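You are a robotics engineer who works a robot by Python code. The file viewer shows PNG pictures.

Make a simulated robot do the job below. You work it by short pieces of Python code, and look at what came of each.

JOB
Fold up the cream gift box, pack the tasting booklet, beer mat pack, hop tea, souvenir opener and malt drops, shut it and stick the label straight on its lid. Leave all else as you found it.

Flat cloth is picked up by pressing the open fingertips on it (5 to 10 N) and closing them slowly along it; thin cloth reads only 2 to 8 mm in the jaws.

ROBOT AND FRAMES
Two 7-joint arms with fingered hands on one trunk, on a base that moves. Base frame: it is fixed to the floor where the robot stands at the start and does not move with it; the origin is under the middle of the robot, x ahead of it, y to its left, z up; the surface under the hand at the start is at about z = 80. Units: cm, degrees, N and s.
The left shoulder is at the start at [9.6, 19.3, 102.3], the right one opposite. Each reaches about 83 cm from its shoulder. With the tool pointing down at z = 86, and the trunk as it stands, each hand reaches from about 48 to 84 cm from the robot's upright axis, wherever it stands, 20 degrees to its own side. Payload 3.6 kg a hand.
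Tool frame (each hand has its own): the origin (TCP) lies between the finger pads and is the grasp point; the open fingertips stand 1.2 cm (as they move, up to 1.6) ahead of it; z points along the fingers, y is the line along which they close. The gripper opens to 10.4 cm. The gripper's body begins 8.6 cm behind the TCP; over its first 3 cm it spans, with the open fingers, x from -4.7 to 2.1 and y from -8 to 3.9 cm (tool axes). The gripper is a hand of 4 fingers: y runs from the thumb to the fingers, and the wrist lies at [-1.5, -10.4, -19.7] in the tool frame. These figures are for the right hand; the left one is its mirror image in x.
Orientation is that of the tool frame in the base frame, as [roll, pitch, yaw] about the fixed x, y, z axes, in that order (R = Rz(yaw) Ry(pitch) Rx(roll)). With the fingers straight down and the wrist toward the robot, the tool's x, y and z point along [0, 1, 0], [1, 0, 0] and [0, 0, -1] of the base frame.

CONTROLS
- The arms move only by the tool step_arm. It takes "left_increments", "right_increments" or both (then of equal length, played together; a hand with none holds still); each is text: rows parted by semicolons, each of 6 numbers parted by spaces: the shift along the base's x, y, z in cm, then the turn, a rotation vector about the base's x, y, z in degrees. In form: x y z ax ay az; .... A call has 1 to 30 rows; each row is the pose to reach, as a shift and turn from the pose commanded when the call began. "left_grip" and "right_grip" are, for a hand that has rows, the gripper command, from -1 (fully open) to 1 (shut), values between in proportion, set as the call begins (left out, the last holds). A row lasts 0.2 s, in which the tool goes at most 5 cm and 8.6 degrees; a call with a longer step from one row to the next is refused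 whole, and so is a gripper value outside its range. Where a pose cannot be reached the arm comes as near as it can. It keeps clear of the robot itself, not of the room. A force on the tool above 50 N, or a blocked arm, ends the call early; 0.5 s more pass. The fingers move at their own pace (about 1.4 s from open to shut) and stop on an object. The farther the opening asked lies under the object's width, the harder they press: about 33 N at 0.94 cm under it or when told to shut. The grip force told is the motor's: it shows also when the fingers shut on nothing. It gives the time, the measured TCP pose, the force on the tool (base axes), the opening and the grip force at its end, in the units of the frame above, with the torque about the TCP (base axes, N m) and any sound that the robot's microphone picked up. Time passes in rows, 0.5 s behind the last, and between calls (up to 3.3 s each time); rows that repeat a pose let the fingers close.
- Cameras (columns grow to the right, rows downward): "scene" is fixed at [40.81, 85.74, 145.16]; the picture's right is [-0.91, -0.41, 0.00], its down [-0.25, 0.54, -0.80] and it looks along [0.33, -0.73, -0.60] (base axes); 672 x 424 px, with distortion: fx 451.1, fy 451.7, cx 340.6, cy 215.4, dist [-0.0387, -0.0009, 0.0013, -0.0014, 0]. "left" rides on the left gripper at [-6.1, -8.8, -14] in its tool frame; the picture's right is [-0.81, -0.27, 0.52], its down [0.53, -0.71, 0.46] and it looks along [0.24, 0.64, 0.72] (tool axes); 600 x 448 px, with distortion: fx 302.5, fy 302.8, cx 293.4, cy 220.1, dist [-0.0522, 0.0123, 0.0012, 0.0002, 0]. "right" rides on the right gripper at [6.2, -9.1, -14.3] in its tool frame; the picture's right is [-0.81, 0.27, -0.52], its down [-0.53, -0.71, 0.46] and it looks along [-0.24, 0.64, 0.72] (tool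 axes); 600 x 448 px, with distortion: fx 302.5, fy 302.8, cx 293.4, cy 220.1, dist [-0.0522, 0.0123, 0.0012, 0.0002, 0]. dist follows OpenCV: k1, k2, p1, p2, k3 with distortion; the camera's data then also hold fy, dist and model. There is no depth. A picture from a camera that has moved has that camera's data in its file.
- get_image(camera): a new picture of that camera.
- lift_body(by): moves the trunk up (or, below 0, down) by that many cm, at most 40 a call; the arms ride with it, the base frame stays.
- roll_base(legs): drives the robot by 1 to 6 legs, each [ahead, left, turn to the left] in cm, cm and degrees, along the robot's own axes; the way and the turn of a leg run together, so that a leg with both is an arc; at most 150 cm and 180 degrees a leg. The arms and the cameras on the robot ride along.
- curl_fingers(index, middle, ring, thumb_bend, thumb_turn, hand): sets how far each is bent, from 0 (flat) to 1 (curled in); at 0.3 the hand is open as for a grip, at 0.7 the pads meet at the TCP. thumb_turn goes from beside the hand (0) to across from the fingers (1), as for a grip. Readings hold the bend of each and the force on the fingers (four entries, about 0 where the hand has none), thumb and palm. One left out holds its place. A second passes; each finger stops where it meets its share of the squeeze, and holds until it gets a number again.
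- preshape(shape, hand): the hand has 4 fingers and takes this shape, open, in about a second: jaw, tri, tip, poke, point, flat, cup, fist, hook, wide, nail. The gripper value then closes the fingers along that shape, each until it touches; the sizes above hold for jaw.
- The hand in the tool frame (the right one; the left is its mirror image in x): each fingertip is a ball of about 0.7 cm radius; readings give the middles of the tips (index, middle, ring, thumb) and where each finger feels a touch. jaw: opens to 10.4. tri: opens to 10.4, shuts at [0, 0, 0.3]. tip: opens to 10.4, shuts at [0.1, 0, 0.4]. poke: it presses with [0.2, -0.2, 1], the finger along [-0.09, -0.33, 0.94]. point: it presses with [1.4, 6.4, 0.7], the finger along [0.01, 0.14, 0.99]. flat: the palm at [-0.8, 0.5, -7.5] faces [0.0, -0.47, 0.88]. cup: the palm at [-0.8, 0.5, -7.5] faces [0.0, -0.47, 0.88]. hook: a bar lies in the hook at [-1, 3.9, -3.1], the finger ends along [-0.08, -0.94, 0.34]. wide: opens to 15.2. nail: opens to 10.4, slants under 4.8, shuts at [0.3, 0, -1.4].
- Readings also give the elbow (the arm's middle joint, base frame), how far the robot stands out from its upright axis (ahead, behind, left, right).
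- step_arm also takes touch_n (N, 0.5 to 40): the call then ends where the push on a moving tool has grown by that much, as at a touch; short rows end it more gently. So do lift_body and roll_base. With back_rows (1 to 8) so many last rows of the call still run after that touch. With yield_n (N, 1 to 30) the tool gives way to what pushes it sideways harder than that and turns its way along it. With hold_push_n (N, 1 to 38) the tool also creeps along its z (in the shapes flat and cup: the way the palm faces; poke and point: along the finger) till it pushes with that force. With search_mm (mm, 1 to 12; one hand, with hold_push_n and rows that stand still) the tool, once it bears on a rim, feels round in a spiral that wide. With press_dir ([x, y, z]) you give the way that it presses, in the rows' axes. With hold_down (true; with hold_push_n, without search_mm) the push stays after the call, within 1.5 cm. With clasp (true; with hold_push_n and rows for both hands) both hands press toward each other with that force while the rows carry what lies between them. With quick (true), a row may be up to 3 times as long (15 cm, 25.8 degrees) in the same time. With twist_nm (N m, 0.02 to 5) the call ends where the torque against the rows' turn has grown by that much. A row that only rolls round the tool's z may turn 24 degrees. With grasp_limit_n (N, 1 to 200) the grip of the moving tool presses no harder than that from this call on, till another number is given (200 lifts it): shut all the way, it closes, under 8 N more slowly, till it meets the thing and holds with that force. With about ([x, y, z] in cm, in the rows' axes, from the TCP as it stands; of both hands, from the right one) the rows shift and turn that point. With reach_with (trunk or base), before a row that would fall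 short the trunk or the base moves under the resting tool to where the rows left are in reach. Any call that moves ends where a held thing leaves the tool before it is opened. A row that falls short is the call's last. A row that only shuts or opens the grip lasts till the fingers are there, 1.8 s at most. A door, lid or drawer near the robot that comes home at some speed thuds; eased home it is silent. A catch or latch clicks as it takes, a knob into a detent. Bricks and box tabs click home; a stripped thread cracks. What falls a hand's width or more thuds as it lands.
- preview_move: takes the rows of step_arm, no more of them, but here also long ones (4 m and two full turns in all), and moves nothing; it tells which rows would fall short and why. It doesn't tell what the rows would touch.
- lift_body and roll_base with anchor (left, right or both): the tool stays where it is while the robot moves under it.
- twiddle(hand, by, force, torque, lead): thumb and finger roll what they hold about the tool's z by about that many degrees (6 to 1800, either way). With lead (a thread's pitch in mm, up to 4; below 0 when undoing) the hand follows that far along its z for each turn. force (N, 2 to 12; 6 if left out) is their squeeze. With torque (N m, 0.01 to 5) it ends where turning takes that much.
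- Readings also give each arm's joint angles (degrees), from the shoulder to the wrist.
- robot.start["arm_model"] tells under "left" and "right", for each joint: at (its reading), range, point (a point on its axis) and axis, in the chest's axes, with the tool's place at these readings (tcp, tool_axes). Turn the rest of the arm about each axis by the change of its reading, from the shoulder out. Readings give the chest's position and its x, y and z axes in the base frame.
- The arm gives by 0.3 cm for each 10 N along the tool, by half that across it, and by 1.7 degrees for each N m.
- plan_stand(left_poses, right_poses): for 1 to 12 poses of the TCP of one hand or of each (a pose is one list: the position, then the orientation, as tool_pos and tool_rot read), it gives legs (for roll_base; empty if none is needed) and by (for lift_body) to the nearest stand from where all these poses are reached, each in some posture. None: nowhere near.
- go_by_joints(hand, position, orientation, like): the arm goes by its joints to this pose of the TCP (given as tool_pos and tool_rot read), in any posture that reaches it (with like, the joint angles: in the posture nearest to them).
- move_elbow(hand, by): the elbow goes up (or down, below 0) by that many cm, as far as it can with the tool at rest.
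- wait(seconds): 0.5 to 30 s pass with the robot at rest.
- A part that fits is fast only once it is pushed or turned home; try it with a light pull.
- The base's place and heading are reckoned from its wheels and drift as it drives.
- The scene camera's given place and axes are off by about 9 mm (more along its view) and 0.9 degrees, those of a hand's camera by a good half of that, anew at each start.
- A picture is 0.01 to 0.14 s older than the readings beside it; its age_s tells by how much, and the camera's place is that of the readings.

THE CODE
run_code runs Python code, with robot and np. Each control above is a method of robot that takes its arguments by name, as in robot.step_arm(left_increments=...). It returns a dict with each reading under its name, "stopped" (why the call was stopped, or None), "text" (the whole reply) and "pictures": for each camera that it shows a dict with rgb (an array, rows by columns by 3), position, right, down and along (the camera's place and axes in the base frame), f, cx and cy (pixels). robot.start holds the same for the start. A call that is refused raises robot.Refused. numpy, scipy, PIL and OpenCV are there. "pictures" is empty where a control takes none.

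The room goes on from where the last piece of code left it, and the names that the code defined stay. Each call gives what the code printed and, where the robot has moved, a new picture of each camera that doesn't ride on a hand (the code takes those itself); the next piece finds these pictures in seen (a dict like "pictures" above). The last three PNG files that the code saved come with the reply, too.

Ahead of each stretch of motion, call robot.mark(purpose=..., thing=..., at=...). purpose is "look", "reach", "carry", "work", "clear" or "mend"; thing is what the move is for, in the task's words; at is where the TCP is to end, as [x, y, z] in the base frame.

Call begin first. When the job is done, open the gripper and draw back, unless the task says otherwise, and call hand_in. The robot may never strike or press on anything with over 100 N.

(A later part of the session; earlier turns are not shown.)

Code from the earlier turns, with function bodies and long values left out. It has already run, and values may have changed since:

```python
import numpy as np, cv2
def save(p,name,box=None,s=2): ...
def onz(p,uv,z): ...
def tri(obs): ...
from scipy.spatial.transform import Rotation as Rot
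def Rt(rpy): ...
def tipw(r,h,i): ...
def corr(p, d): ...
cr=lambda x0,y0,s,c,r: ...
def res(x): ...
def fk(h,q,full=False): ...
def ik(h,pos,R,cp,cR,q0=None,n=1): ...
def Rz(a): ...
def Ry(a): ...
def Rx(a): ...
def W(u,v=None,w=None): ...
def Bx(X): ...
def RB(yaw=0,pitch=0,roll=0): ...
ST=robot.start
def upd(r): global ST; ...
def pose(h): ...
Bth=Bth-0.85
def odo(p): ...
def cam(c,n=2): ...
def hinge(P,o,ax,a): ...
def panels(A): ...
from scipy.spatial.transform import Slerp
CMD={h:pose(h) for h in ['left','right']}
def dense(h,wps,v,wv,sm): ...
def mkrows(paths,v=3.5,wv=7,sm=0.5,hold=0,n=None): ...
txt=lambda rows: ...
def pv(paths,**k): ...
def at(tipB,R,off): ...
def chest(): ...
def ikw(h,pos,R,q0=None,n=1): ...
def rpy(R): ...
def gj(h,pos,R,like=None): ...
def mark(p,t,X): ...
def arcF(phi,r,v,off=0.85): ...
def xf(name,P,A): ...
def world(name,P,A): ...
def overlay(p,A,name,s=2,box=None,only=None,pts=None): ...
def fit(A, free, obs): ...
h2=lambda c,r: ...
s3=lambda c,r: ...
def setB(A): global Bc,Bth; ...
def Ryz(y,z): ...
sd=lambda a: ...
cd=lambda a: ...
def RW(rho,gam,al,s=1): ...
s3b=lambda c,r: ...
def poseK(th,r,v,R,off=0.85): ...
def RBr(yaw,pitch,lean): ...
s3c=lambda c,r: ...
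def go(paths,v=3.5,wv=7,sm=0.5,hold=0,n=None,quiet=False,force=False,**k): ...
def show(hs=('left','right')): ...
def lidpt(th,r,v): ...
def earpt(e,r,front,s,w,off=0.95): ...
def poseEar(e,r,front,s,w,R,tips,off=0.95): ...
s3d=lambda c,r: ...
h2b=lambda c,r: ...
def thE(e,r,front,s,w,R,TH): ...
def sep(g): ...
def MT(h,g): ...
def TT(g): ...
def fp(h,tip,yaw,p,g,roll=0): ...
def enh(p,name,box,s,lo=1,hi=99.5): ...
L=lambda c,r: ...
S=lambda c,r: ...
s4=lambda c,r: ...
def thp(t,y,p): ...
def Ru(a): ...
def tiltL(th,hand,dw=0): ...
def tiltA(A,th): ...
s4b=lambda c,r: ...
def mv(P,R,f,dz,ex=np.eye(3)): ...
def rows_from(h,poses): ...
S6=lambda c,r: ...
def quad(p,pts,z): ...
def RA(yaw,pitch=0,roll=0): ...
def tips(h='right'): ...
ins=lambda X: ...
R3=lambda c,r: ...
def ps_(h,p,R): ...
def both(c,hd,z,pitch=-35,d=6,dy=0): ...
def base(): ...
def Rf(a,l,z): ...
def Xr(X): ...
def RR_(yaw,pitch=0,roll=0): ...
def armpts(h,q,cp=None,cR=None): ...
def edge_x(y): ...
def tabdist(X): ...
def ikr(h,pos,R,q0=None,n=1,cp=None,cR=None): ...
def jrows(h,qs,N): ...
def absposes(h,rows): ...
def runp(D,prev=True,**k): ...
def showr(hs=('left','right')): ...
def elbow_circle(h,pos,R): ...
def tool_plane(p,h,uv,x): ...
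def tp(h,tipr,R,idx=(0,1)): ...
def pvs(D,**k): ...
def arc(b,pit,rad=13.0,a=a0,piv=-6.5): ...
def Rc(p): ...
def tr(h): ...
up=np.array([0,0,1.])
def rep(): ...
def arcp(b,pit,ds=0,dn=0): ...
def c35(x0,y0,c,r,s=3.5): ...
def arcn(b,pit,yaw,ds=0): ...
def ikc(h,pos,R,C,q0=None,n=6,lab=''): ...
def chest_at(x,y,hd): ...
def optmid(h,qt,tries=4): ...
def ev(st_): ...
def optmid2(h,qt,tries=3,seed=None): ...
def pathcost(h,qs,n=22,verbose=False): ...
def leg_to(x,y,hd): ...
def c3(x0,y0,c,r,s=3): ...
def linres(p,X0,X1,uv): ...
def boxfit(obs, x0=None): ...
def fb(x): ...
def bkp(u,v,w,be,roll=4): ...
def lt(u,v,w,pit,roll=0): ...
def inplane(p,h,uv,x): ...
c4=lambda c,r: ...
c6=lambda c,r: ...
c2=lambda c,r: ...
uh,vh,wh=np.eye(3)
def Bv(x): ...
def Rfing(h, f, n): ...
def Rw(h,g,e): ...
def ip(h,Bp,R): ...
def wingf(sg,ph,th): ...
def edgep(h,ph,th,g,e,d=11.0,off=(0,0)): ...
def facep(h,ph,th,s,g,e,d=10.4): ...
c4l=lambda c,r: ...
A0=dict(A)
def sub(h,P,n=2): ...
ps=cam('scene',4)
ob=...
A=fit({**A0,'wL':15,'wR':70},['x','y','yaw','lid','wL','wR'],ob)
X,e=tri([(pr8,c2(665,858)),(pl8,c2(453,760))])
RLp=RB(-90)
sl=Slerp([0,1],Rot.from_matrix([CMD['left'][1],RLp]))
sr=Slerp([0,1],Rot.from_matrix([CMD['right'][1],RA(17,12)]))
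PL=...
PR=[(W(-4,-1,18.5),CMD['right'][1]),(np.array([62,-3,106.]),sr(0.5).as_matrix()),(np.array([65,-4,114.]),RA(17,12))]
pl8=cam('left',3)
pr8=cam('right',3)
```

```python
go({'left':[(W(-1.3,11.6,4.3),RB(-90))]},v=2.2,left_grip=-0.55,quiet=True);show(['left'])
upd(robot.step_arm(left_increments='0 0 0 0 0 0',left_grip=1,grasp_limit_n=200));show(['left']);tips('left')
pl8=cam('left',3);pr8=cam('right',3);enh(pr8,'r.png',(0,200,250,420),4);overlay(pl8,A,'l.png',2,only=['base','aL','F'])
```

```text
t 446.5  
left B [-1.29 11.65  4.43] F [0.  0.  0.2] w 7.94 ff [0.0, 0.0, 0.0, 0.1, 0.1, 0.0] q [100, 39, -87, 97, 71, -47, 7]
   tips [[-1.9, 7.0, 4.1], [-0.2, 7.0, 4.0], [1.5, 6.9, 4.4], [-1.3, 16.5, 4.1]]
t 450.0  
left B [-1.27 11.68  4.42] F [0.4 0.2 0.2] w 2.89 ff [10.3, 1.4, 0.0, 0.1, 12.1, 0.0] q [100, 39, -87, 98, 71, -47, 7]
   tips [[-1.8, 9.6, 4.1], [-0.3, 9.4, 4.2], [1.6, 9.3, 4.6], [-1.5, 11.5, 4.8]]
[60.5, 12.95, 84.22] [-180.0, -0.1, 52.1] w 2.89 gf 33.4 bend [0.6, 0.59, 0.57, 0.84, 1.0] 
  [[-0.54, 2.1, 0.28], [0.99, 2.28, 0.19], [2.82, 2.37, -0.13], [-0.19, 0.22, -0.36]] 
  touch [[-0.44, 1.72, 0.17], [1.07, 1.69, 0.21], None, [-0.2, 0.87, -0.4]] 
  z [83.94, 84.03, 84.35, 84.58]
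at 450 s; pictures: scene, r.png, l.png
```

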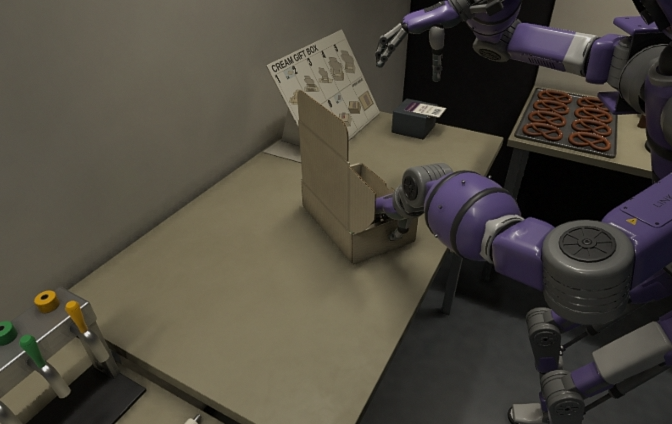

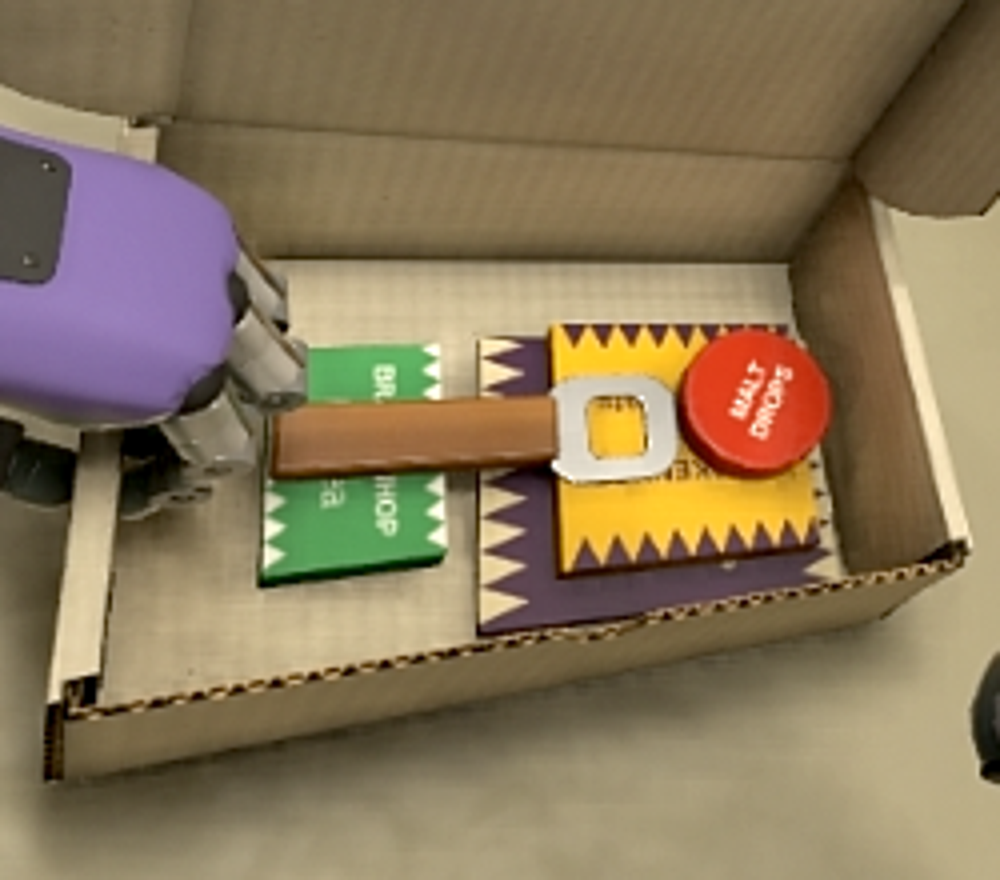

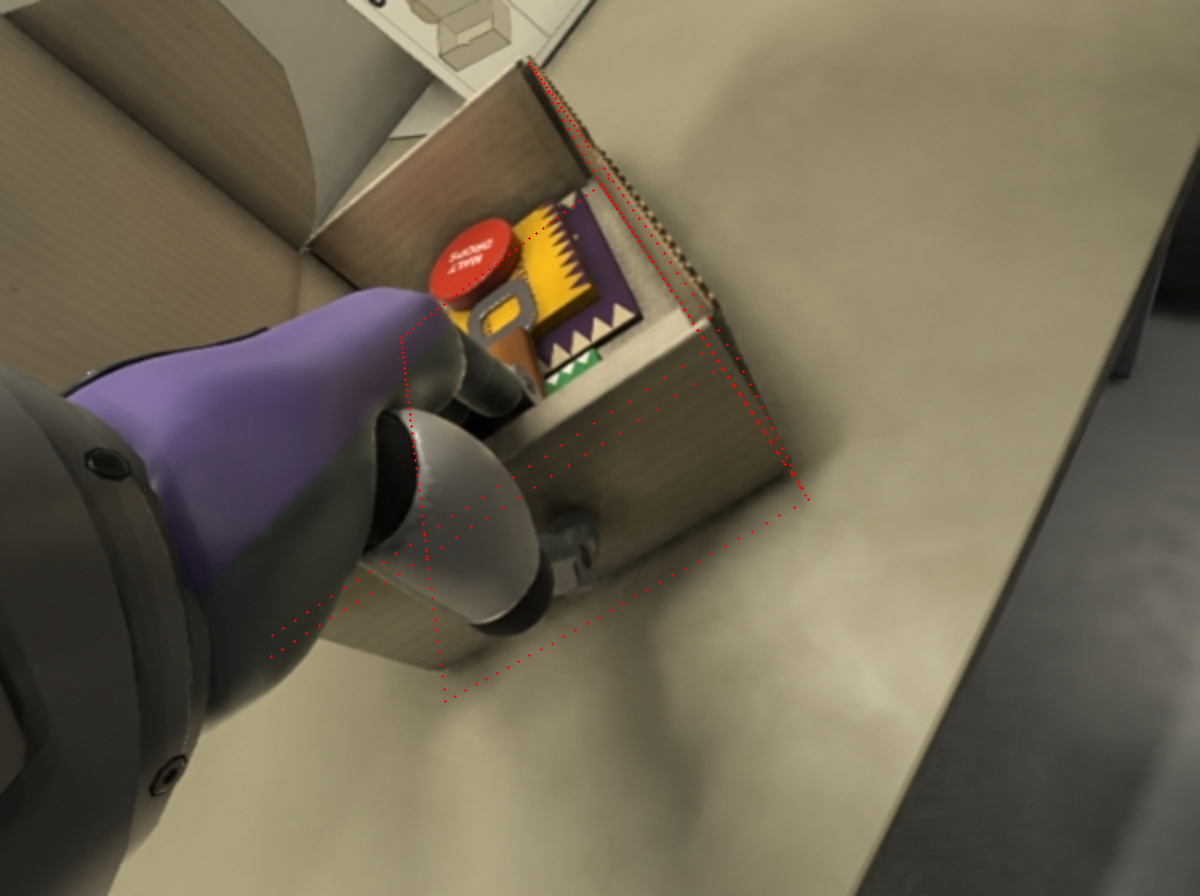

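```python
p,R=CMD['left'];Aold=dict(A)
c0_=W(0,-1.3,0)[:2]
P=[]
for f in np.linspace(0,1,5)[1:]:
    setB({**A,'x':c0_[0]+(66-c0_[0])*f,'y':c0_[1]+(10-c0_[1])*f,'yaw':Aold['yaw']+(18-Aold['yaw'])*f});P.append((W(-1.3,12.9,4.3),RB(-90)))
A={**A,'x':66,'y':10,'yaw':18};setB(A)
mark('mend','cream gift box',P[-1][0]);go({'left':P},v=2,wv=4);tips('left')
pl8=cam('left',3);pr8=cam('right',3);overlay(pr8,A,'r.png',2,only=['lid','wL','wR','tuck','K','base','F']);overlay(pl8,A,'l.png',2,only=['base','aL','F','lid','wR'])
```

```text
t 452.8  
left B [-1.28 12.95  4.44] F [ 0.5 -1.3  4.3] w 1.77 ff [19.2, 4.5, 0.8, 0.1, 22.8, 0.1] q [99, 38, -79, 71, 109, -65, -65]
   tips [[-2.0, 11.0, 4.2], [-0.2, 11.2, 4.4], [1.4, 11.5, 4.5], [-1.5, 12.8, 4.5]]
[60.78, 21.92, 84.24] [179.9, 0.0, 18.1] w 1.77 gf 32.7 bend [0.61, 0.64, 0.65, 0.74, 1.0] 
  [[-0.71, 1.98, 0.27], [1.08, 1.74, 0.07], [2.65, 1.45, -0.06], [-0.22, 0.12, -0.09]] 
  touch [[-0.63, 1.55, 0.28], [0.98, 1.29, 0.1], [2.61, 0.94, -0.12], [-0.22, 0.55, -0.06]] 
  z [83.97, 84.17, 84.3, 84.33]
at 453 s; pictures: scene, r.png, l.png
```

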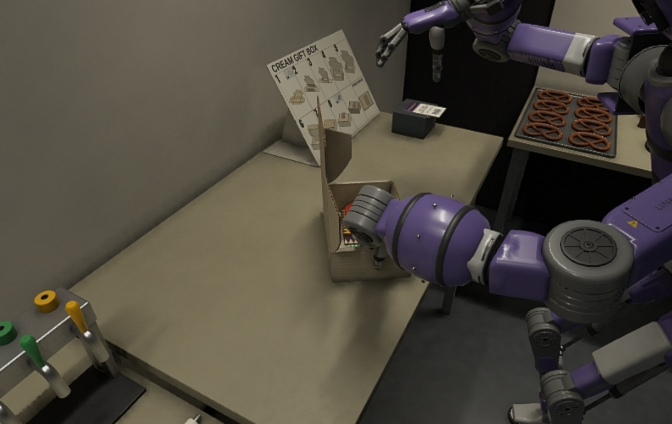

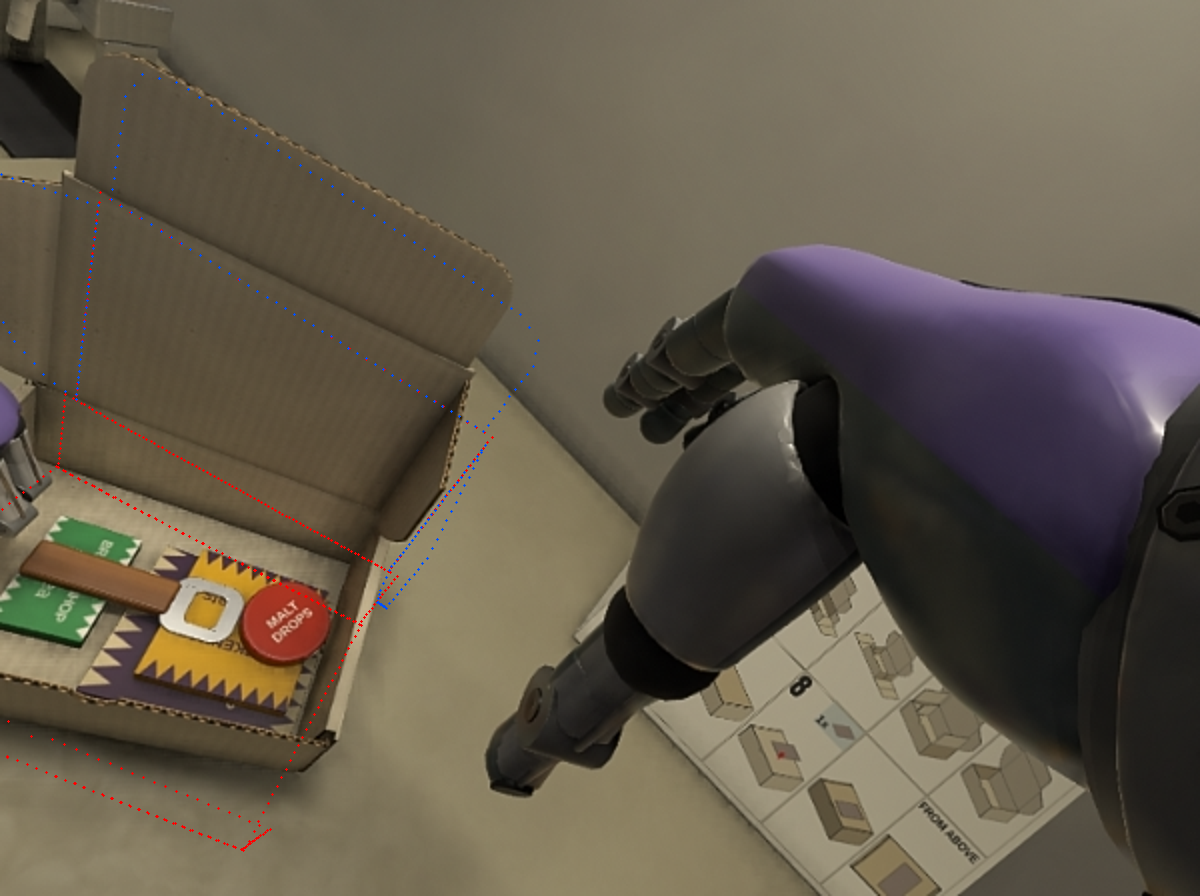

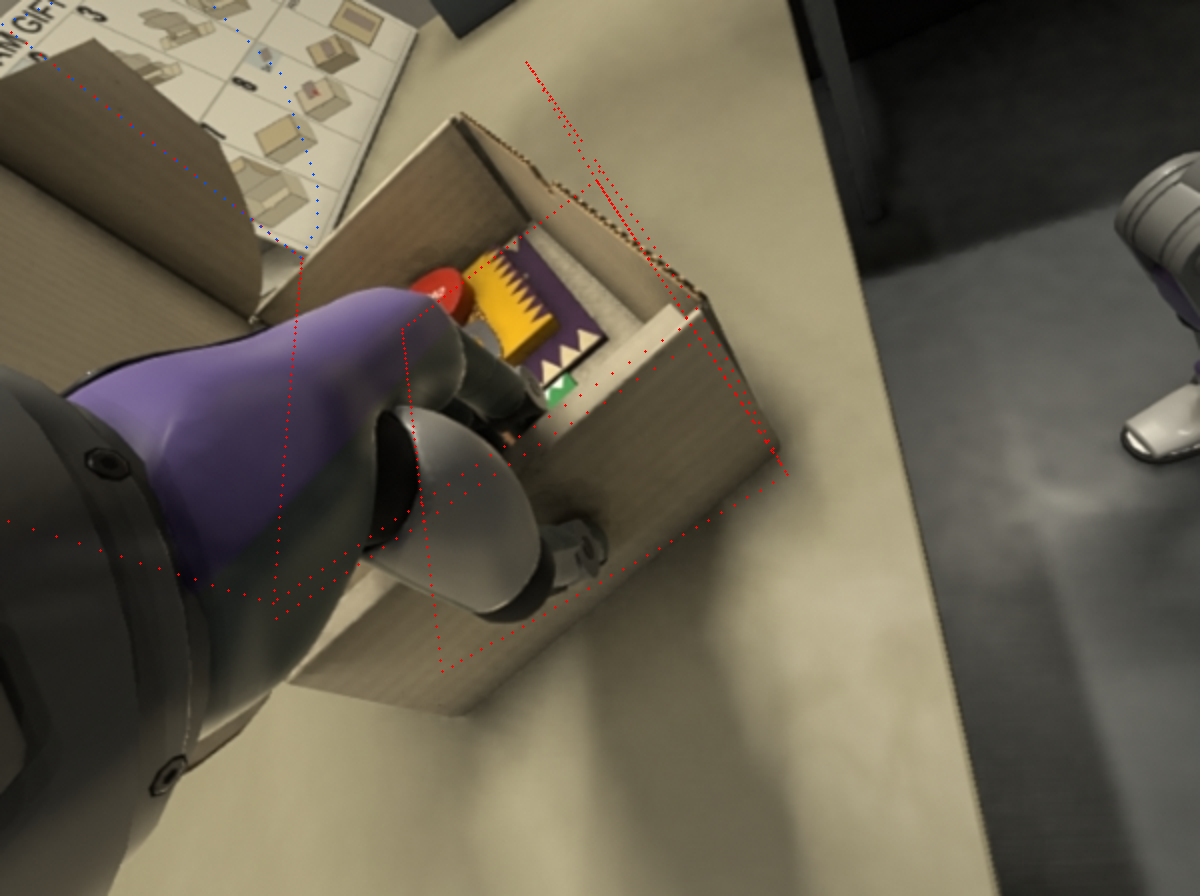

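```python
ob=[(pr8,'lid',[[31.25,11.1]],c2(68,174)),(pr8,'lid',[[31.25,-11.1]],c2(471,371)),(pr8,'wR',[[28.2,-17.95]],c2(443,488)),(pl8,'wR',[[28.2,-17.95]],c2(93,39)),
 (pr8,'K',[[15.8,-9],[15.8,9]],c2(55,388)),(pr8,'K',[[15.8,-9],[15.8,9]],c2(365,508)),(pr8,'base',[[7.8,-9],[7.8,9]],c2(58,468)),(pr8,'base',[[7.8,-9],[7.8,9]],c2(345,563)),
 (pr8,'F',[[-15.8,-11.8]],c2(330,742)),(pr8,'base',[[-8.1,-12.05]],c2(302,770)),(pl8,'F',[[-15.8,-11.8]],c2(461,113)),(pl8,'base',[[-8.1,12.1]],c2(781,446)),(pl8,'base',[[8.1,12.1]],c2(466,716))]
A=fit({**A,'yaw':28},['x','y','yaw','lid','wR','F','roll'],ob);setB(A)
A=fit(A,['tuck'],[(pr8,'tuck',[[38.6,-5],[38.6,5]],c2(*uv)) for uv in [(160,68),(470,243)]])
print(Bx(world('tuck',[[38.6,7],[31.25,7]],A)).round(2));show(['left'])
overlay(pr8,A,'r.png',2,only=['lid','wL','wR','tuck','K','base','F'])
PR=[(W(7.8,4,34.8),RB(0,5)),(W(8.6,7,31.5),RB(0))];pv({'right':PR+[(W(8.6,7,25),RB(0))]});ikw('right',W(8.6,7,25),RB(0))
```

```text
{'x': 67.89, 'y': 11.18, 'yaw': 29.93, 'lid': 0.43, 'wR': 87.51, 'F': 86.26, 'roll': 0.26} res [-6.3 -2.5  3.1  0.8 -0.   0.5 -1.2 -0.1  0.9 -1.3  0.6  0.3  0.   2.5
 -1.6  3.2 -2.6  0.4 -1.7 -1.5 -5.8  1.2]
{'tuck': 2.47} res [-0.  0.]
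[[ 8.14  6.86 31.07]
 [ 8.35  6.89 23.73]]
t 452.8  
left B [-0.8  12.85  4.44] F [ 0.2 -1.4  4.3] w 1.77 ff [19.2, 4.5, 0.8, 0.1, 22.8, 0.1] q [99, 38, -79, 71, 109, -65, -65]
   tips [[-1.9, 11.1, 4.2], [-0.1, 10.9, 4.4], [1.5, 10.9, 4.5], [-1.0, 12.8, 4.5]]
{'right': 12} every row is in reach
right fingertips at the last pose, as now bent (base frame): [[76.6, 24.8, 104.5], [77.5, 23.4, 104.4], [78.3, 22.0, 104.9], [66.7, 18.4, 104.6]]
right q [123.  -1. -79.  52.  63. -73.  41.] err 0.0 margin 22 elbowB [-25. -10.  39.] wristB [-2.  5. 45.]
at 455 s; pictures: scene, r.png
```

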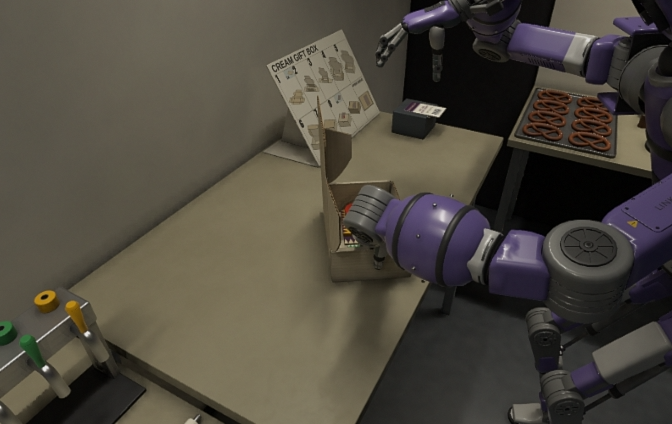

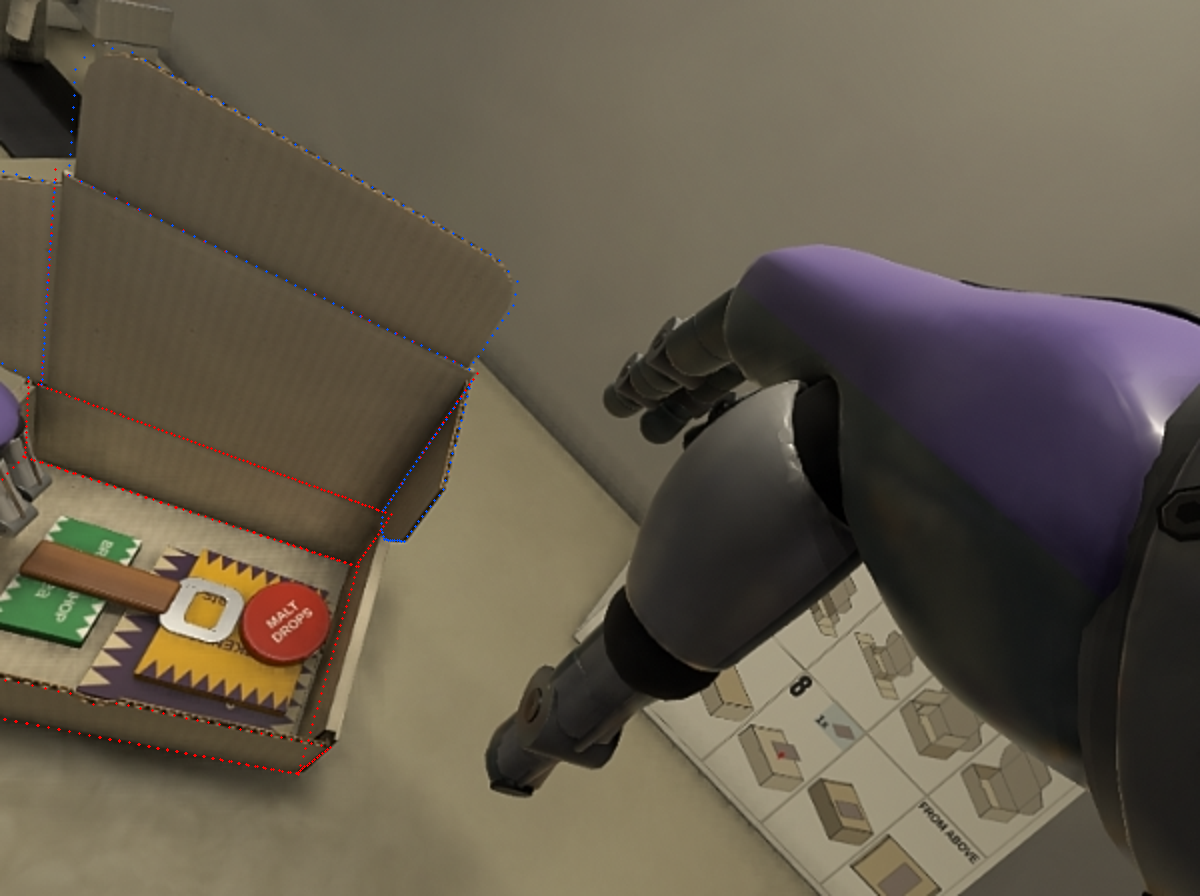

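```python
PR=[(W(7.3,3,34.8),RB(0,4)),(W(8.3,6.8,32),RB(0)),(W(8.4,7,25.3),RB(0),2.5)]
mark('reach','cream gift box',PR[-1][0]);go({'right':PR},v=4,right_grip=0.35,quiet=True)
upd(robot.step_arm(right_increments='0 0 0 0 0 0',right_grip=1,grasp_limit_n=200));show();tips('right')
def RLj(g,e,h='left'):
    sg=1 if h=='left' else -1;g,e=np.radians([g,e]);z=np.array([np.cos(g)*np.cos(e),-sg*np.sin(g)*np.cos(e),-np.sin(e)]);y=np.array([np.sin(g),sg*np.cos(g),0]);return Rz(Bth)@np.c_[np.cross(y,z),y,z]
IXj=np.array([-0.63,5.05,0.4]);HB=np.array([8.15,0,8.25])
def fj(th,s,g,e=30,d=10.6,gap=0):
    D,Wd,O=wingf(1,-1,th);R=RLj(g,e);return (W(*(HB+d*D+11.1*vh+s*Wd+(0.85+gap)*O))-R@IXj,R)
q=np.array(ST['left_joint angles'])
for th,s_,g in ((0,4.9,78),(45,4.9,68),(90,4.7,58),(135,4.5,48)):
    p,R=fj(th,s_,g);q=ikw('left',p,R,q0=q);print([Bx(p+R@t).round(1).tolist() for t in ([-0.63,5.05,.4],[1.14,5.05,.36],[2.8,5.05,0],[0,-5.1,.3],[-6.1,-8.8,-14])])
ps=cam('scene');save(ps,'s.png',(280,40,480,300),4)
```

```text
t 459.8  
left B [-0.71 13.06  4.55] F [-1.2  0.7  4.7] w 1.73 ff [17.0, 6.0, 0.8, 0.1, 24.3, 0.1] q [99, 38, -80, 71, 110, -65, -66]
   tips [[-1.5, 11.3, 4.3], [0.0, 11.2, 4.5], [1.8, 11.0, 4.8], [-0.7, 13.0, 4.5]]
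right B [ 8.36  6.94 25.21] F [-0.  -1.  -0.1] w 0.0 ff [16.3, 10.2, 5.9, 0.0, 32.1, 0.0] q [121, -1, -75, 54, 59, -75, 40]
   tips [[8.8, 7.6, 24.8], [8.9, 5.9, 24.8], [8.8, 4.2, 25.1], [7.6, 7.0, 25.0]]
[71.67, 21.36, 105.01] [179.6, 0.1, 120.3] w 0.0 gf 33.3 bend [0.71, 0.71, 0.71, 0.7, 1.0] 
  [[0.63, 0.44, 0.44], [-0.99, 0.49, 0.38], [-2.72, 0.4, 0.08], [0.05, -0.75, 0.2]] 
  touch [[0.61, 0.11, 0.4], [-0.98, -0.01, 0.39], [-2.71, 0.01, 0.1], [0.06, -0.22, 0.28]] 
  z [104.57, 104.64, 104.94, 104.8]
left q [ 61.  54. -34. 112.  42. -41.  94.] err 0.01 margin 32 elbowB [-29.  52.  21.] wristB [-10.  31.  27.]
[[9.2, 16.0, 18.8], [9.0, 16.9, 17.3], [8.8, 18.0, 16.1], [-0.8, 14.3, 18.3], [-6.4, 22.6, 30.8]]
left q [ 45.  31. -14. 125.  21. -64.  90.] err 0.0 margin 19 elbowB [-33.  43.  11.] wristB [-16.  27.  27.]
[[5.5, 15.2, 18.9], [5.1, 16.0, 17.4], [4.7, 17.1, 16.1], [-4.1, 11.7, 18.4], [-11.0, 19.0, 30.8]]
left q [ 46.  18. -21. 128.  -2. -76.  97.] err 0.0 margin 16 elbowB [-34.  37.   9.] wristB [-19.  19.  27.]
[[3.6, 12.0, 18.9], [3.1, 12.7, 17.4], [2.5, 13.7, 16.2], [-5.2, 6.9, 18.4], [-13.3, 12.9, 30.9]]
left q [ 52.   8. -30. 120. -21. -82. 105.] err 0.0 margin 24 elbowB [-32.  30.   9.] wristB [-19.  12.  27.]
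[[4.6, 8.5, 18.9], [3.9, 9.2, 17.4], [3.2, 10.1, 16.1], [-3.3, 2.0, 18.4], [-12.3, 6.5, 30.9]]
at 460 s; pictures: scene, s.png
```

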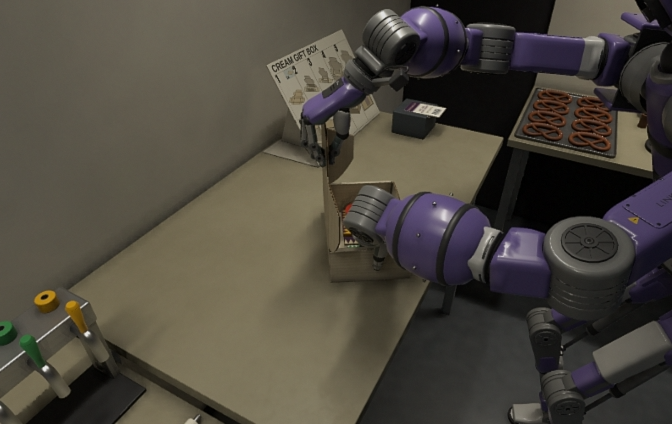

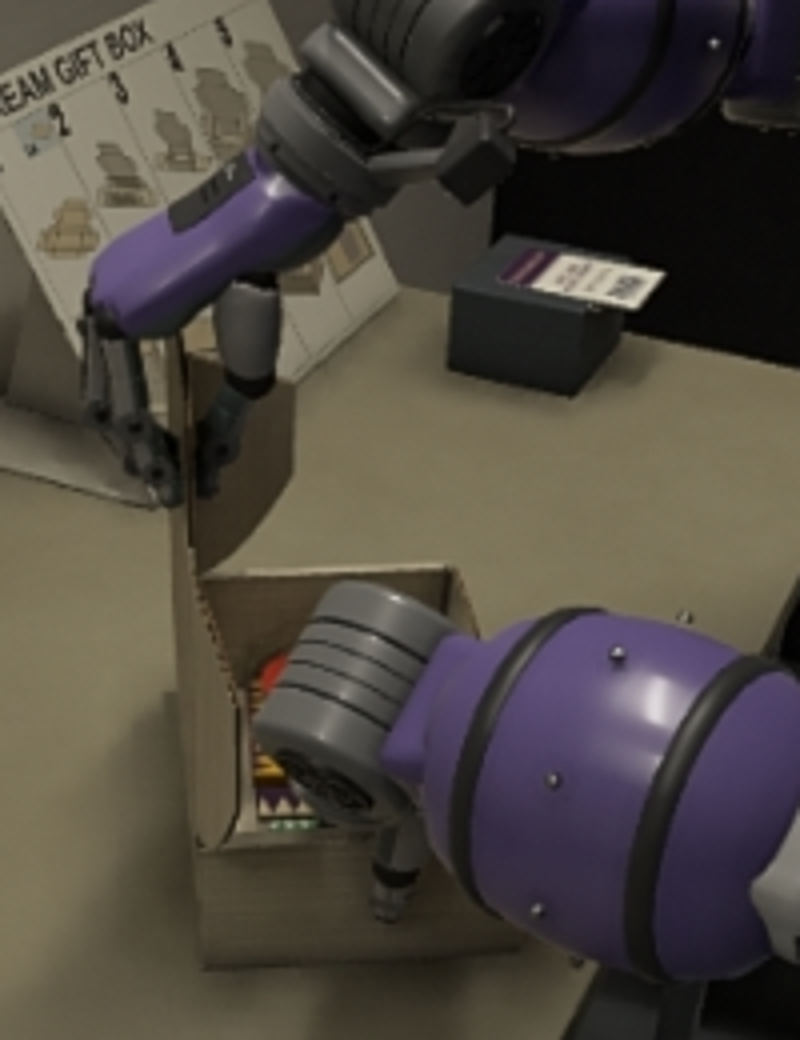

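```python
p,R=CMD['left']
mark('clear','cream gift box',p+up*8)
go({'left':[(p+up*0.3,R)]},n=1,sm=0,hold=1,left_grip=0.2,quiet=True);show(['left'])
S0=fj(0,4.9,78,gap=0.7);sl=Slerp([0,1],Rot.from_matrix([R,S0[1]]))
P=[(p+up*7.3,R,3.3),(W(-1.5,18,15.5),sl(0.45).as_matrix()),(S0[0]+Bv([-2.5,4.6,0]),sl(0.9).as_matrix()),(S0[0]+Bv([0,3.6,0]),S0[1],2.5),S0+(1.8,)]
pv({'left':P},v=4,wv=8)
mark('reach','cream gift box',S0[0]);go({'left':P},v=4,wv=8,sm=0.4,left_grip=-0.65)
pl8=cam('left',3);pr8=cam('right',3);overlay(pr8,A,'r.png',2,only=['lid','wL','K','base','F']);overlay(pl8,A,'l.png',2,only=['base','aL','F','lid','wL'])
```

```text
t 460.7  
left B [-0.8  12.91  4.59] F [-0.9  1.5  0.8] w 2.22 ff [0.5, 0.2, 0.0, 0.0, 1.1, 0.0] q [99, 38, -80, 71, 110, -65, -65]
   tips [[-1.6, 10.8, 4.3], [-0.1, 10.8, 4.5], [1.6, 10.5, 4.8], [-0.8, 13.4, 4.5]]
{'left': 22} every row is in reach
left fingertips at the last pose, as now bent (base frame): [[66.4, 28.3, 98.5], [65.6, 28.9, 97.3], [64.7, 29.6, 95.9], [64.1, 26.7, 98.3]]
t 465.5  
left B [ 4.95 15.47 18.36] F [-0.1  0.2  0.3] w 8.61 ff [0.0, 0.1, 0.0, 0.1, 0.0, 0.0] q [87, 64, -68, 110, 34, -29, 116]
   tips [[10.0, 15.9, 18.8], [9.8, 16.6, 17.3], [9.6, 17.9, 16.0], [0.1, 14.2, 18.2]]
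at 466 s; pictures: scene, r.png, l.png
```

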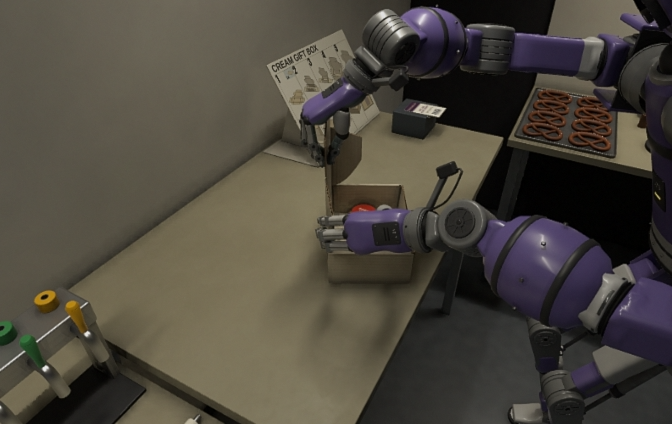

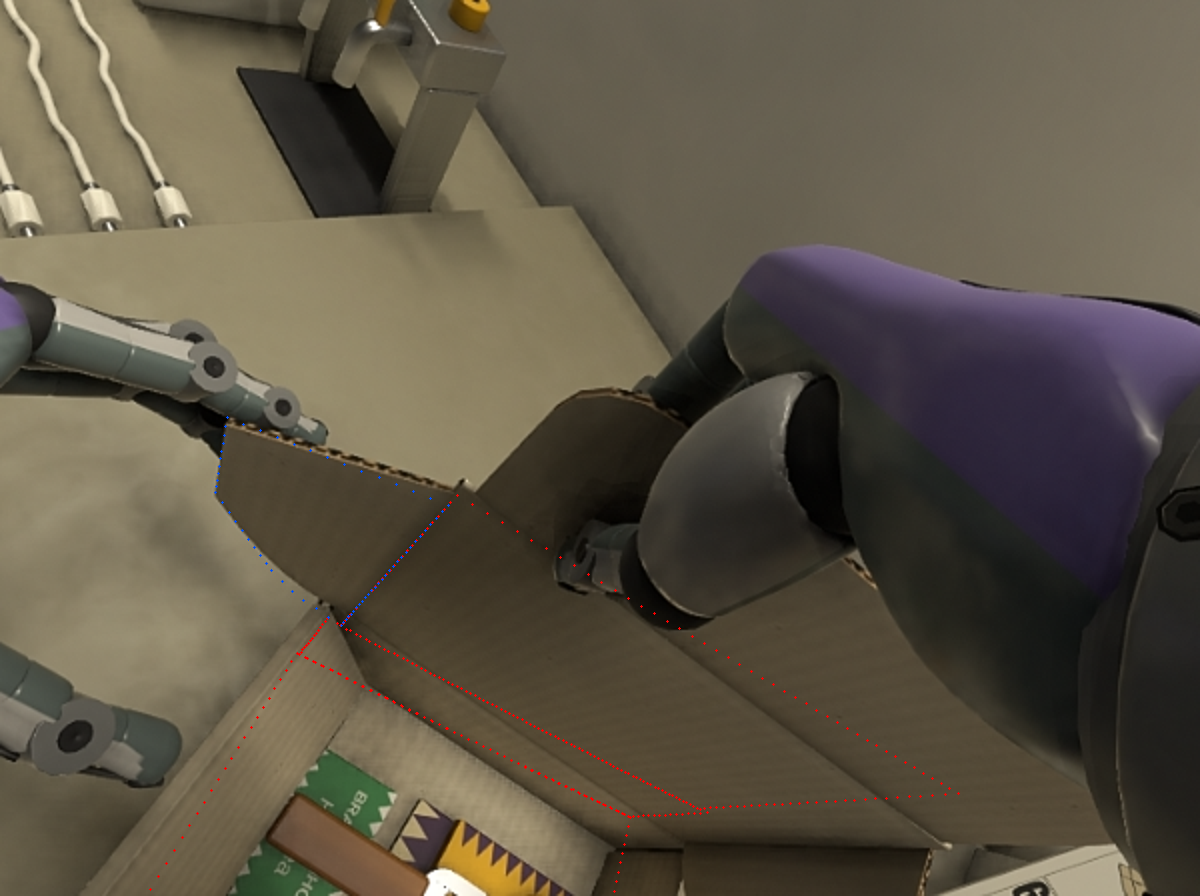

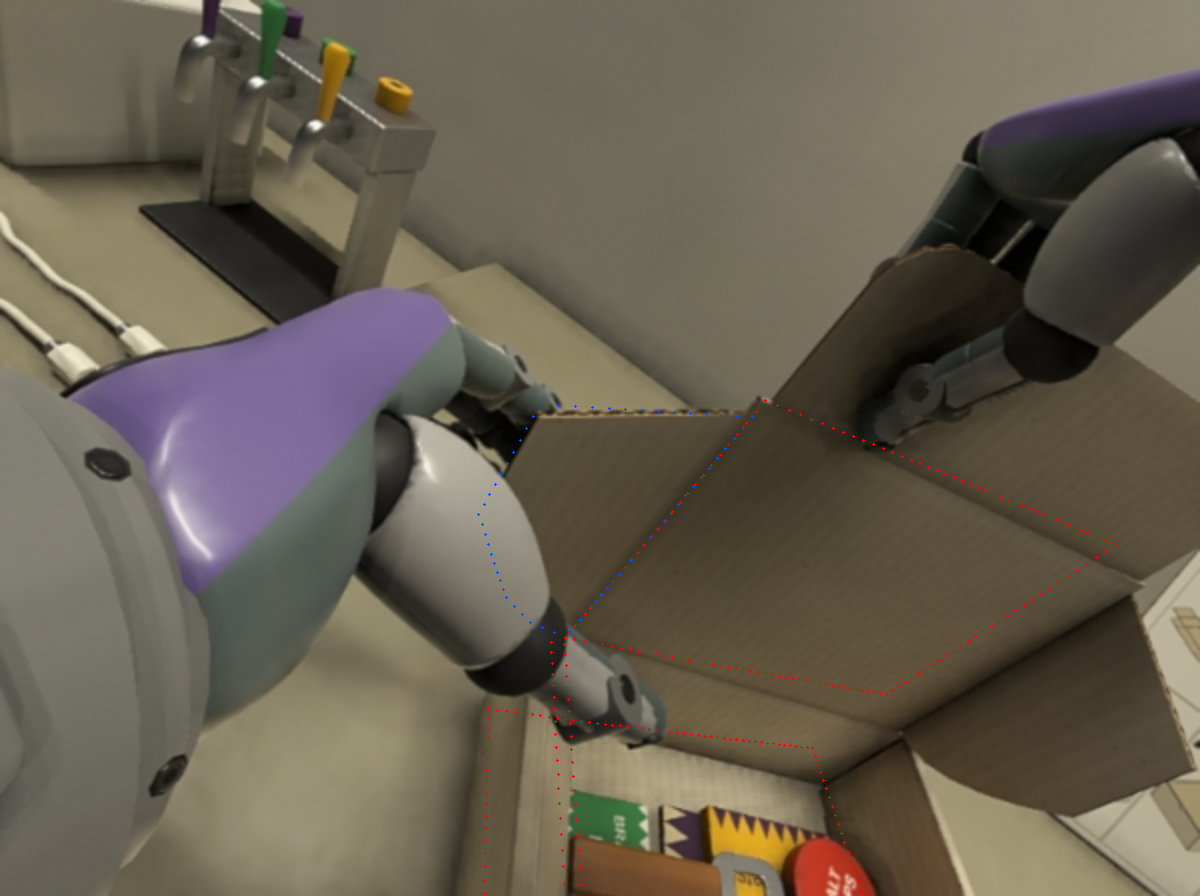

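```python
P=[fj(th,s_,g)+(1.3,) for th,s_,g in ((0,4.9,78),(15,4.9,75),(30,4.9,72),(45,4.9,68),(60,4.8,65),(75,4.7,61),(90,4.6,58),(102,4.5,55))]
mark('work','cream gift box',P[-1][0]);go({'left':P},sm=0.35,wv=5,quiet=True);show();print(ST.get('left_touch'),ST.get('right_touch'))
pl8=cam('left',3);pr8=cam('right',3);A3={**A,'wL':102};overlay(pr8,A3,'r.png',2,only=['lid','wL','K','base','F']);overlay(pl8,A3,'l.png',2,only=['base','aL','F','lid','wL'])
```

```text
t 468.0  
left B [-0.54  8.69 18.69] F [1.2 1.6 0.3] w 8.51 ff [2.3, 0.0, 0.1, 0.1, 0.1, 0.0] q [80, 44, -65, 126, 3, -80, 143]
   tips [[3.8, 11.0, 18.9], [3.4, 11.7, 17.6], [2.8, 12.8, 16.3], [-4.5, 5.6, 18.5]]
right B [ 8.26  7.   25.15] F [ 0.  -1.5  0.1] w 0.0 ff [16.5, 10.4, 5.9, 0.0, 32.8, 0.0] q [121, -1, -74, 54, 59, -75, 40]
   tips [[8.7, 7.6, 24.7], [8.7, 5.8, 24.7], [8.6, 4.3, 25.2], [7.6, 7.0, 24.8]]
[[-0.9, 4.7, 0.73], None, None, None] [[0.65, 0.06, 0.45], [-1.19, -0.11, 0.3], [-2.72, -0.23, -0.01], [-0.05, -0.29, 0.3]]
at 468 s; pictures: scene, r.png, l.png
```

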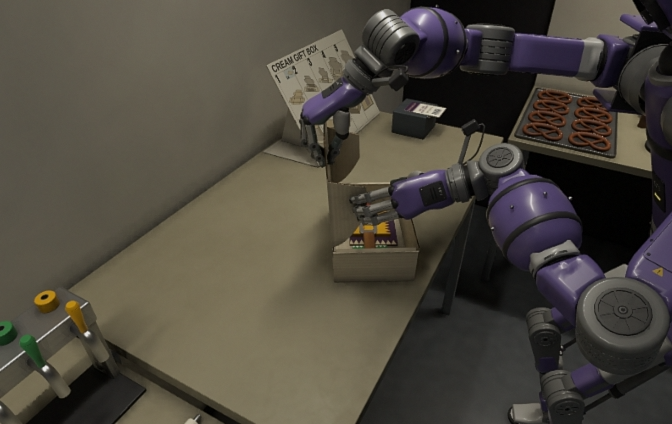

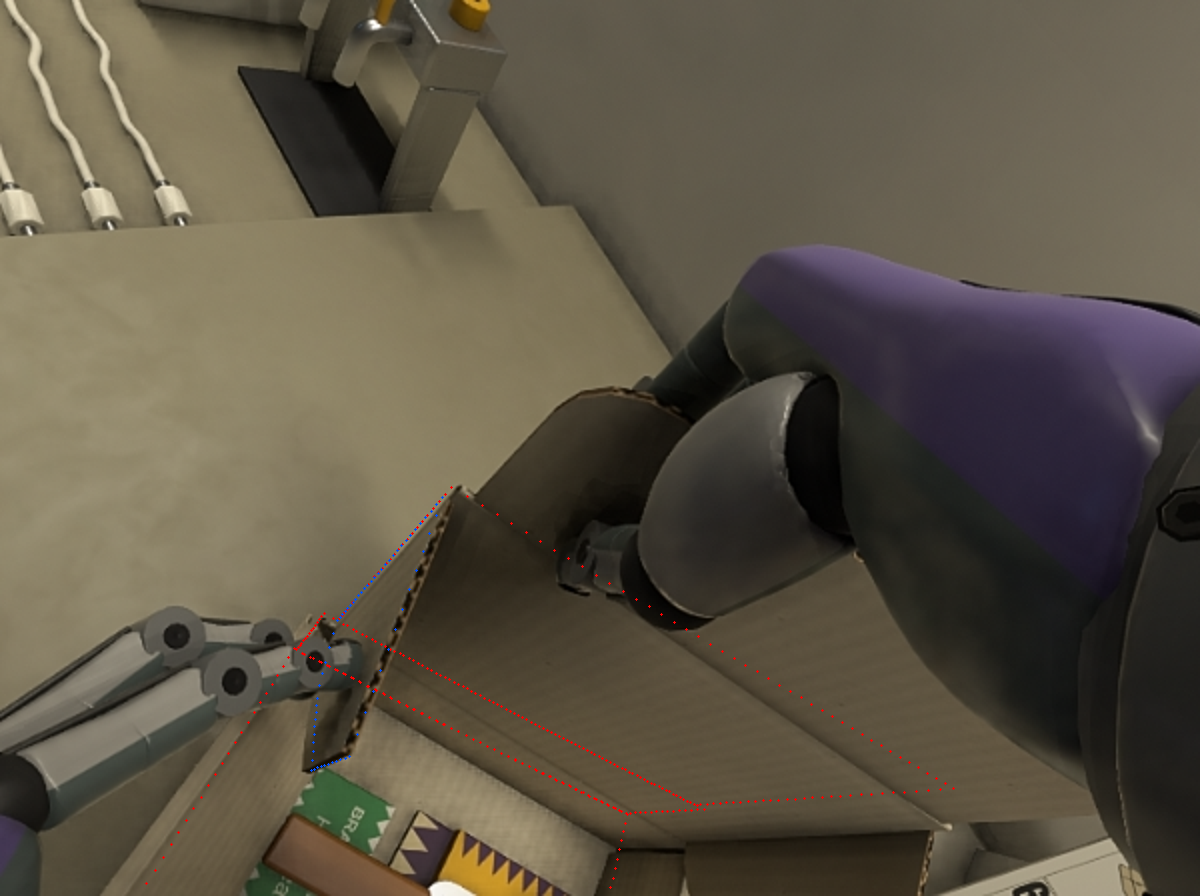

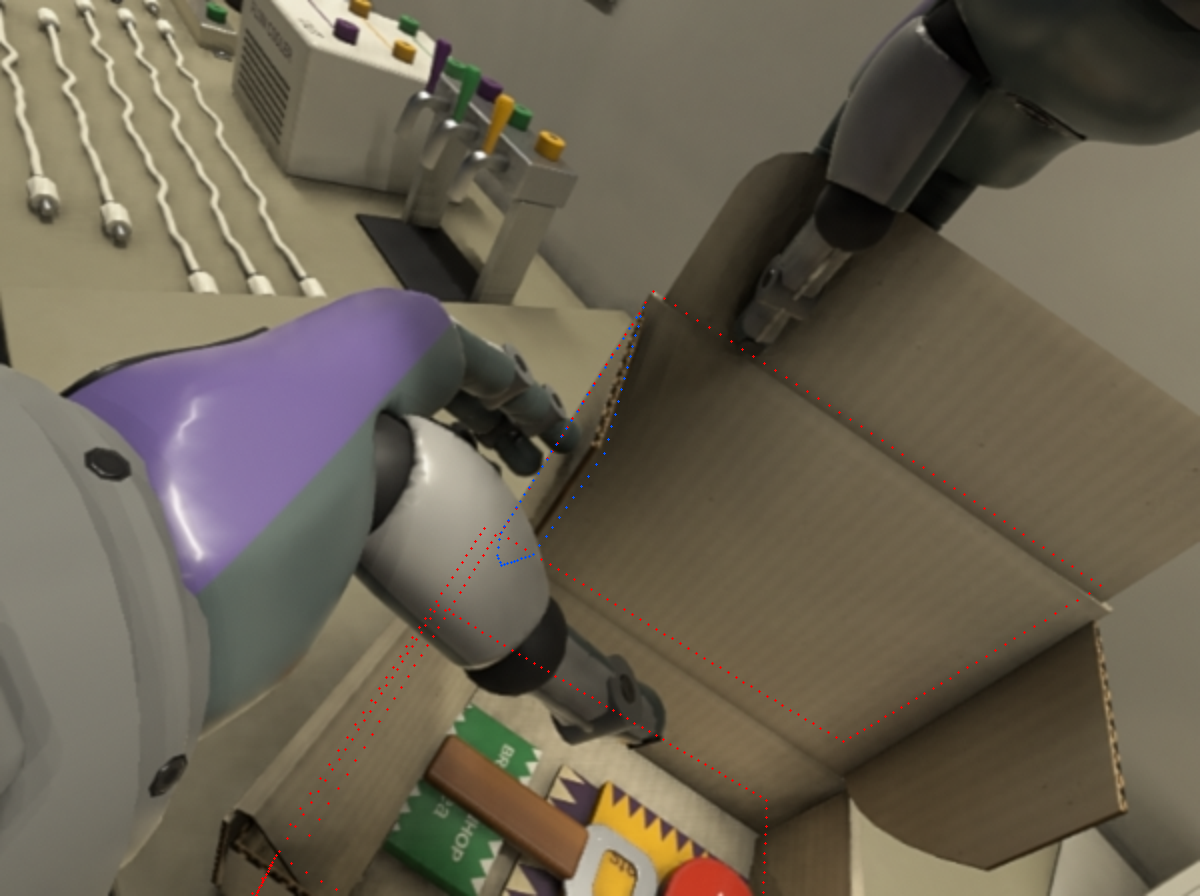

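```python
P=[fj(th,s_,g)+(1.2,) for th,s_,g in ((115,4.5,52),(126,4.5,50),(131,4.5,49))]
go({'left':P},sm=0.3,wv=5,quiet=True);show(['left'])
pr8=cam('right',2);pl8=cam('left',2)
ob=[]
overlay(pr8,{**A,'wL':131},'r.png',2,only=['lid','wL','K'])
P=[fj(th,s_,g)+(2,) for th,s_,g in ((110,4.6,53),(88,4.8,58))]+[fj(80,5.5,62,gap=1.8)]
mark('clear','cream gift box',P[-1][0]);go({'left':P},v=2.5,sm=0.3,quiet=True)
pr9=cam('right',3);pl9=cam('left',3);overlay(pr9,{**A,'wL':90},'r2.png',2,only=['lid','wL','K']);save(pl9,'l.png',None,2)
```

```text
t 469.2  
left B [ 0.25  5.91 18.66] F [-1.7  3.8 -0.2] w 8.57 ff [3.3, 0.0, 0.0, 0.0, 0.1, 0.0] q [82, 35, -66, 121, -1, -90, 144]
   tips [[4.5, 8.8, 18.9], [3.9, 9.3, 17.6], [3.1, 10.3, 16.3], [-3.4, 2.4, 18.5]]
at 471 s; pictures: scene, r.png, r2.png, l.png
```

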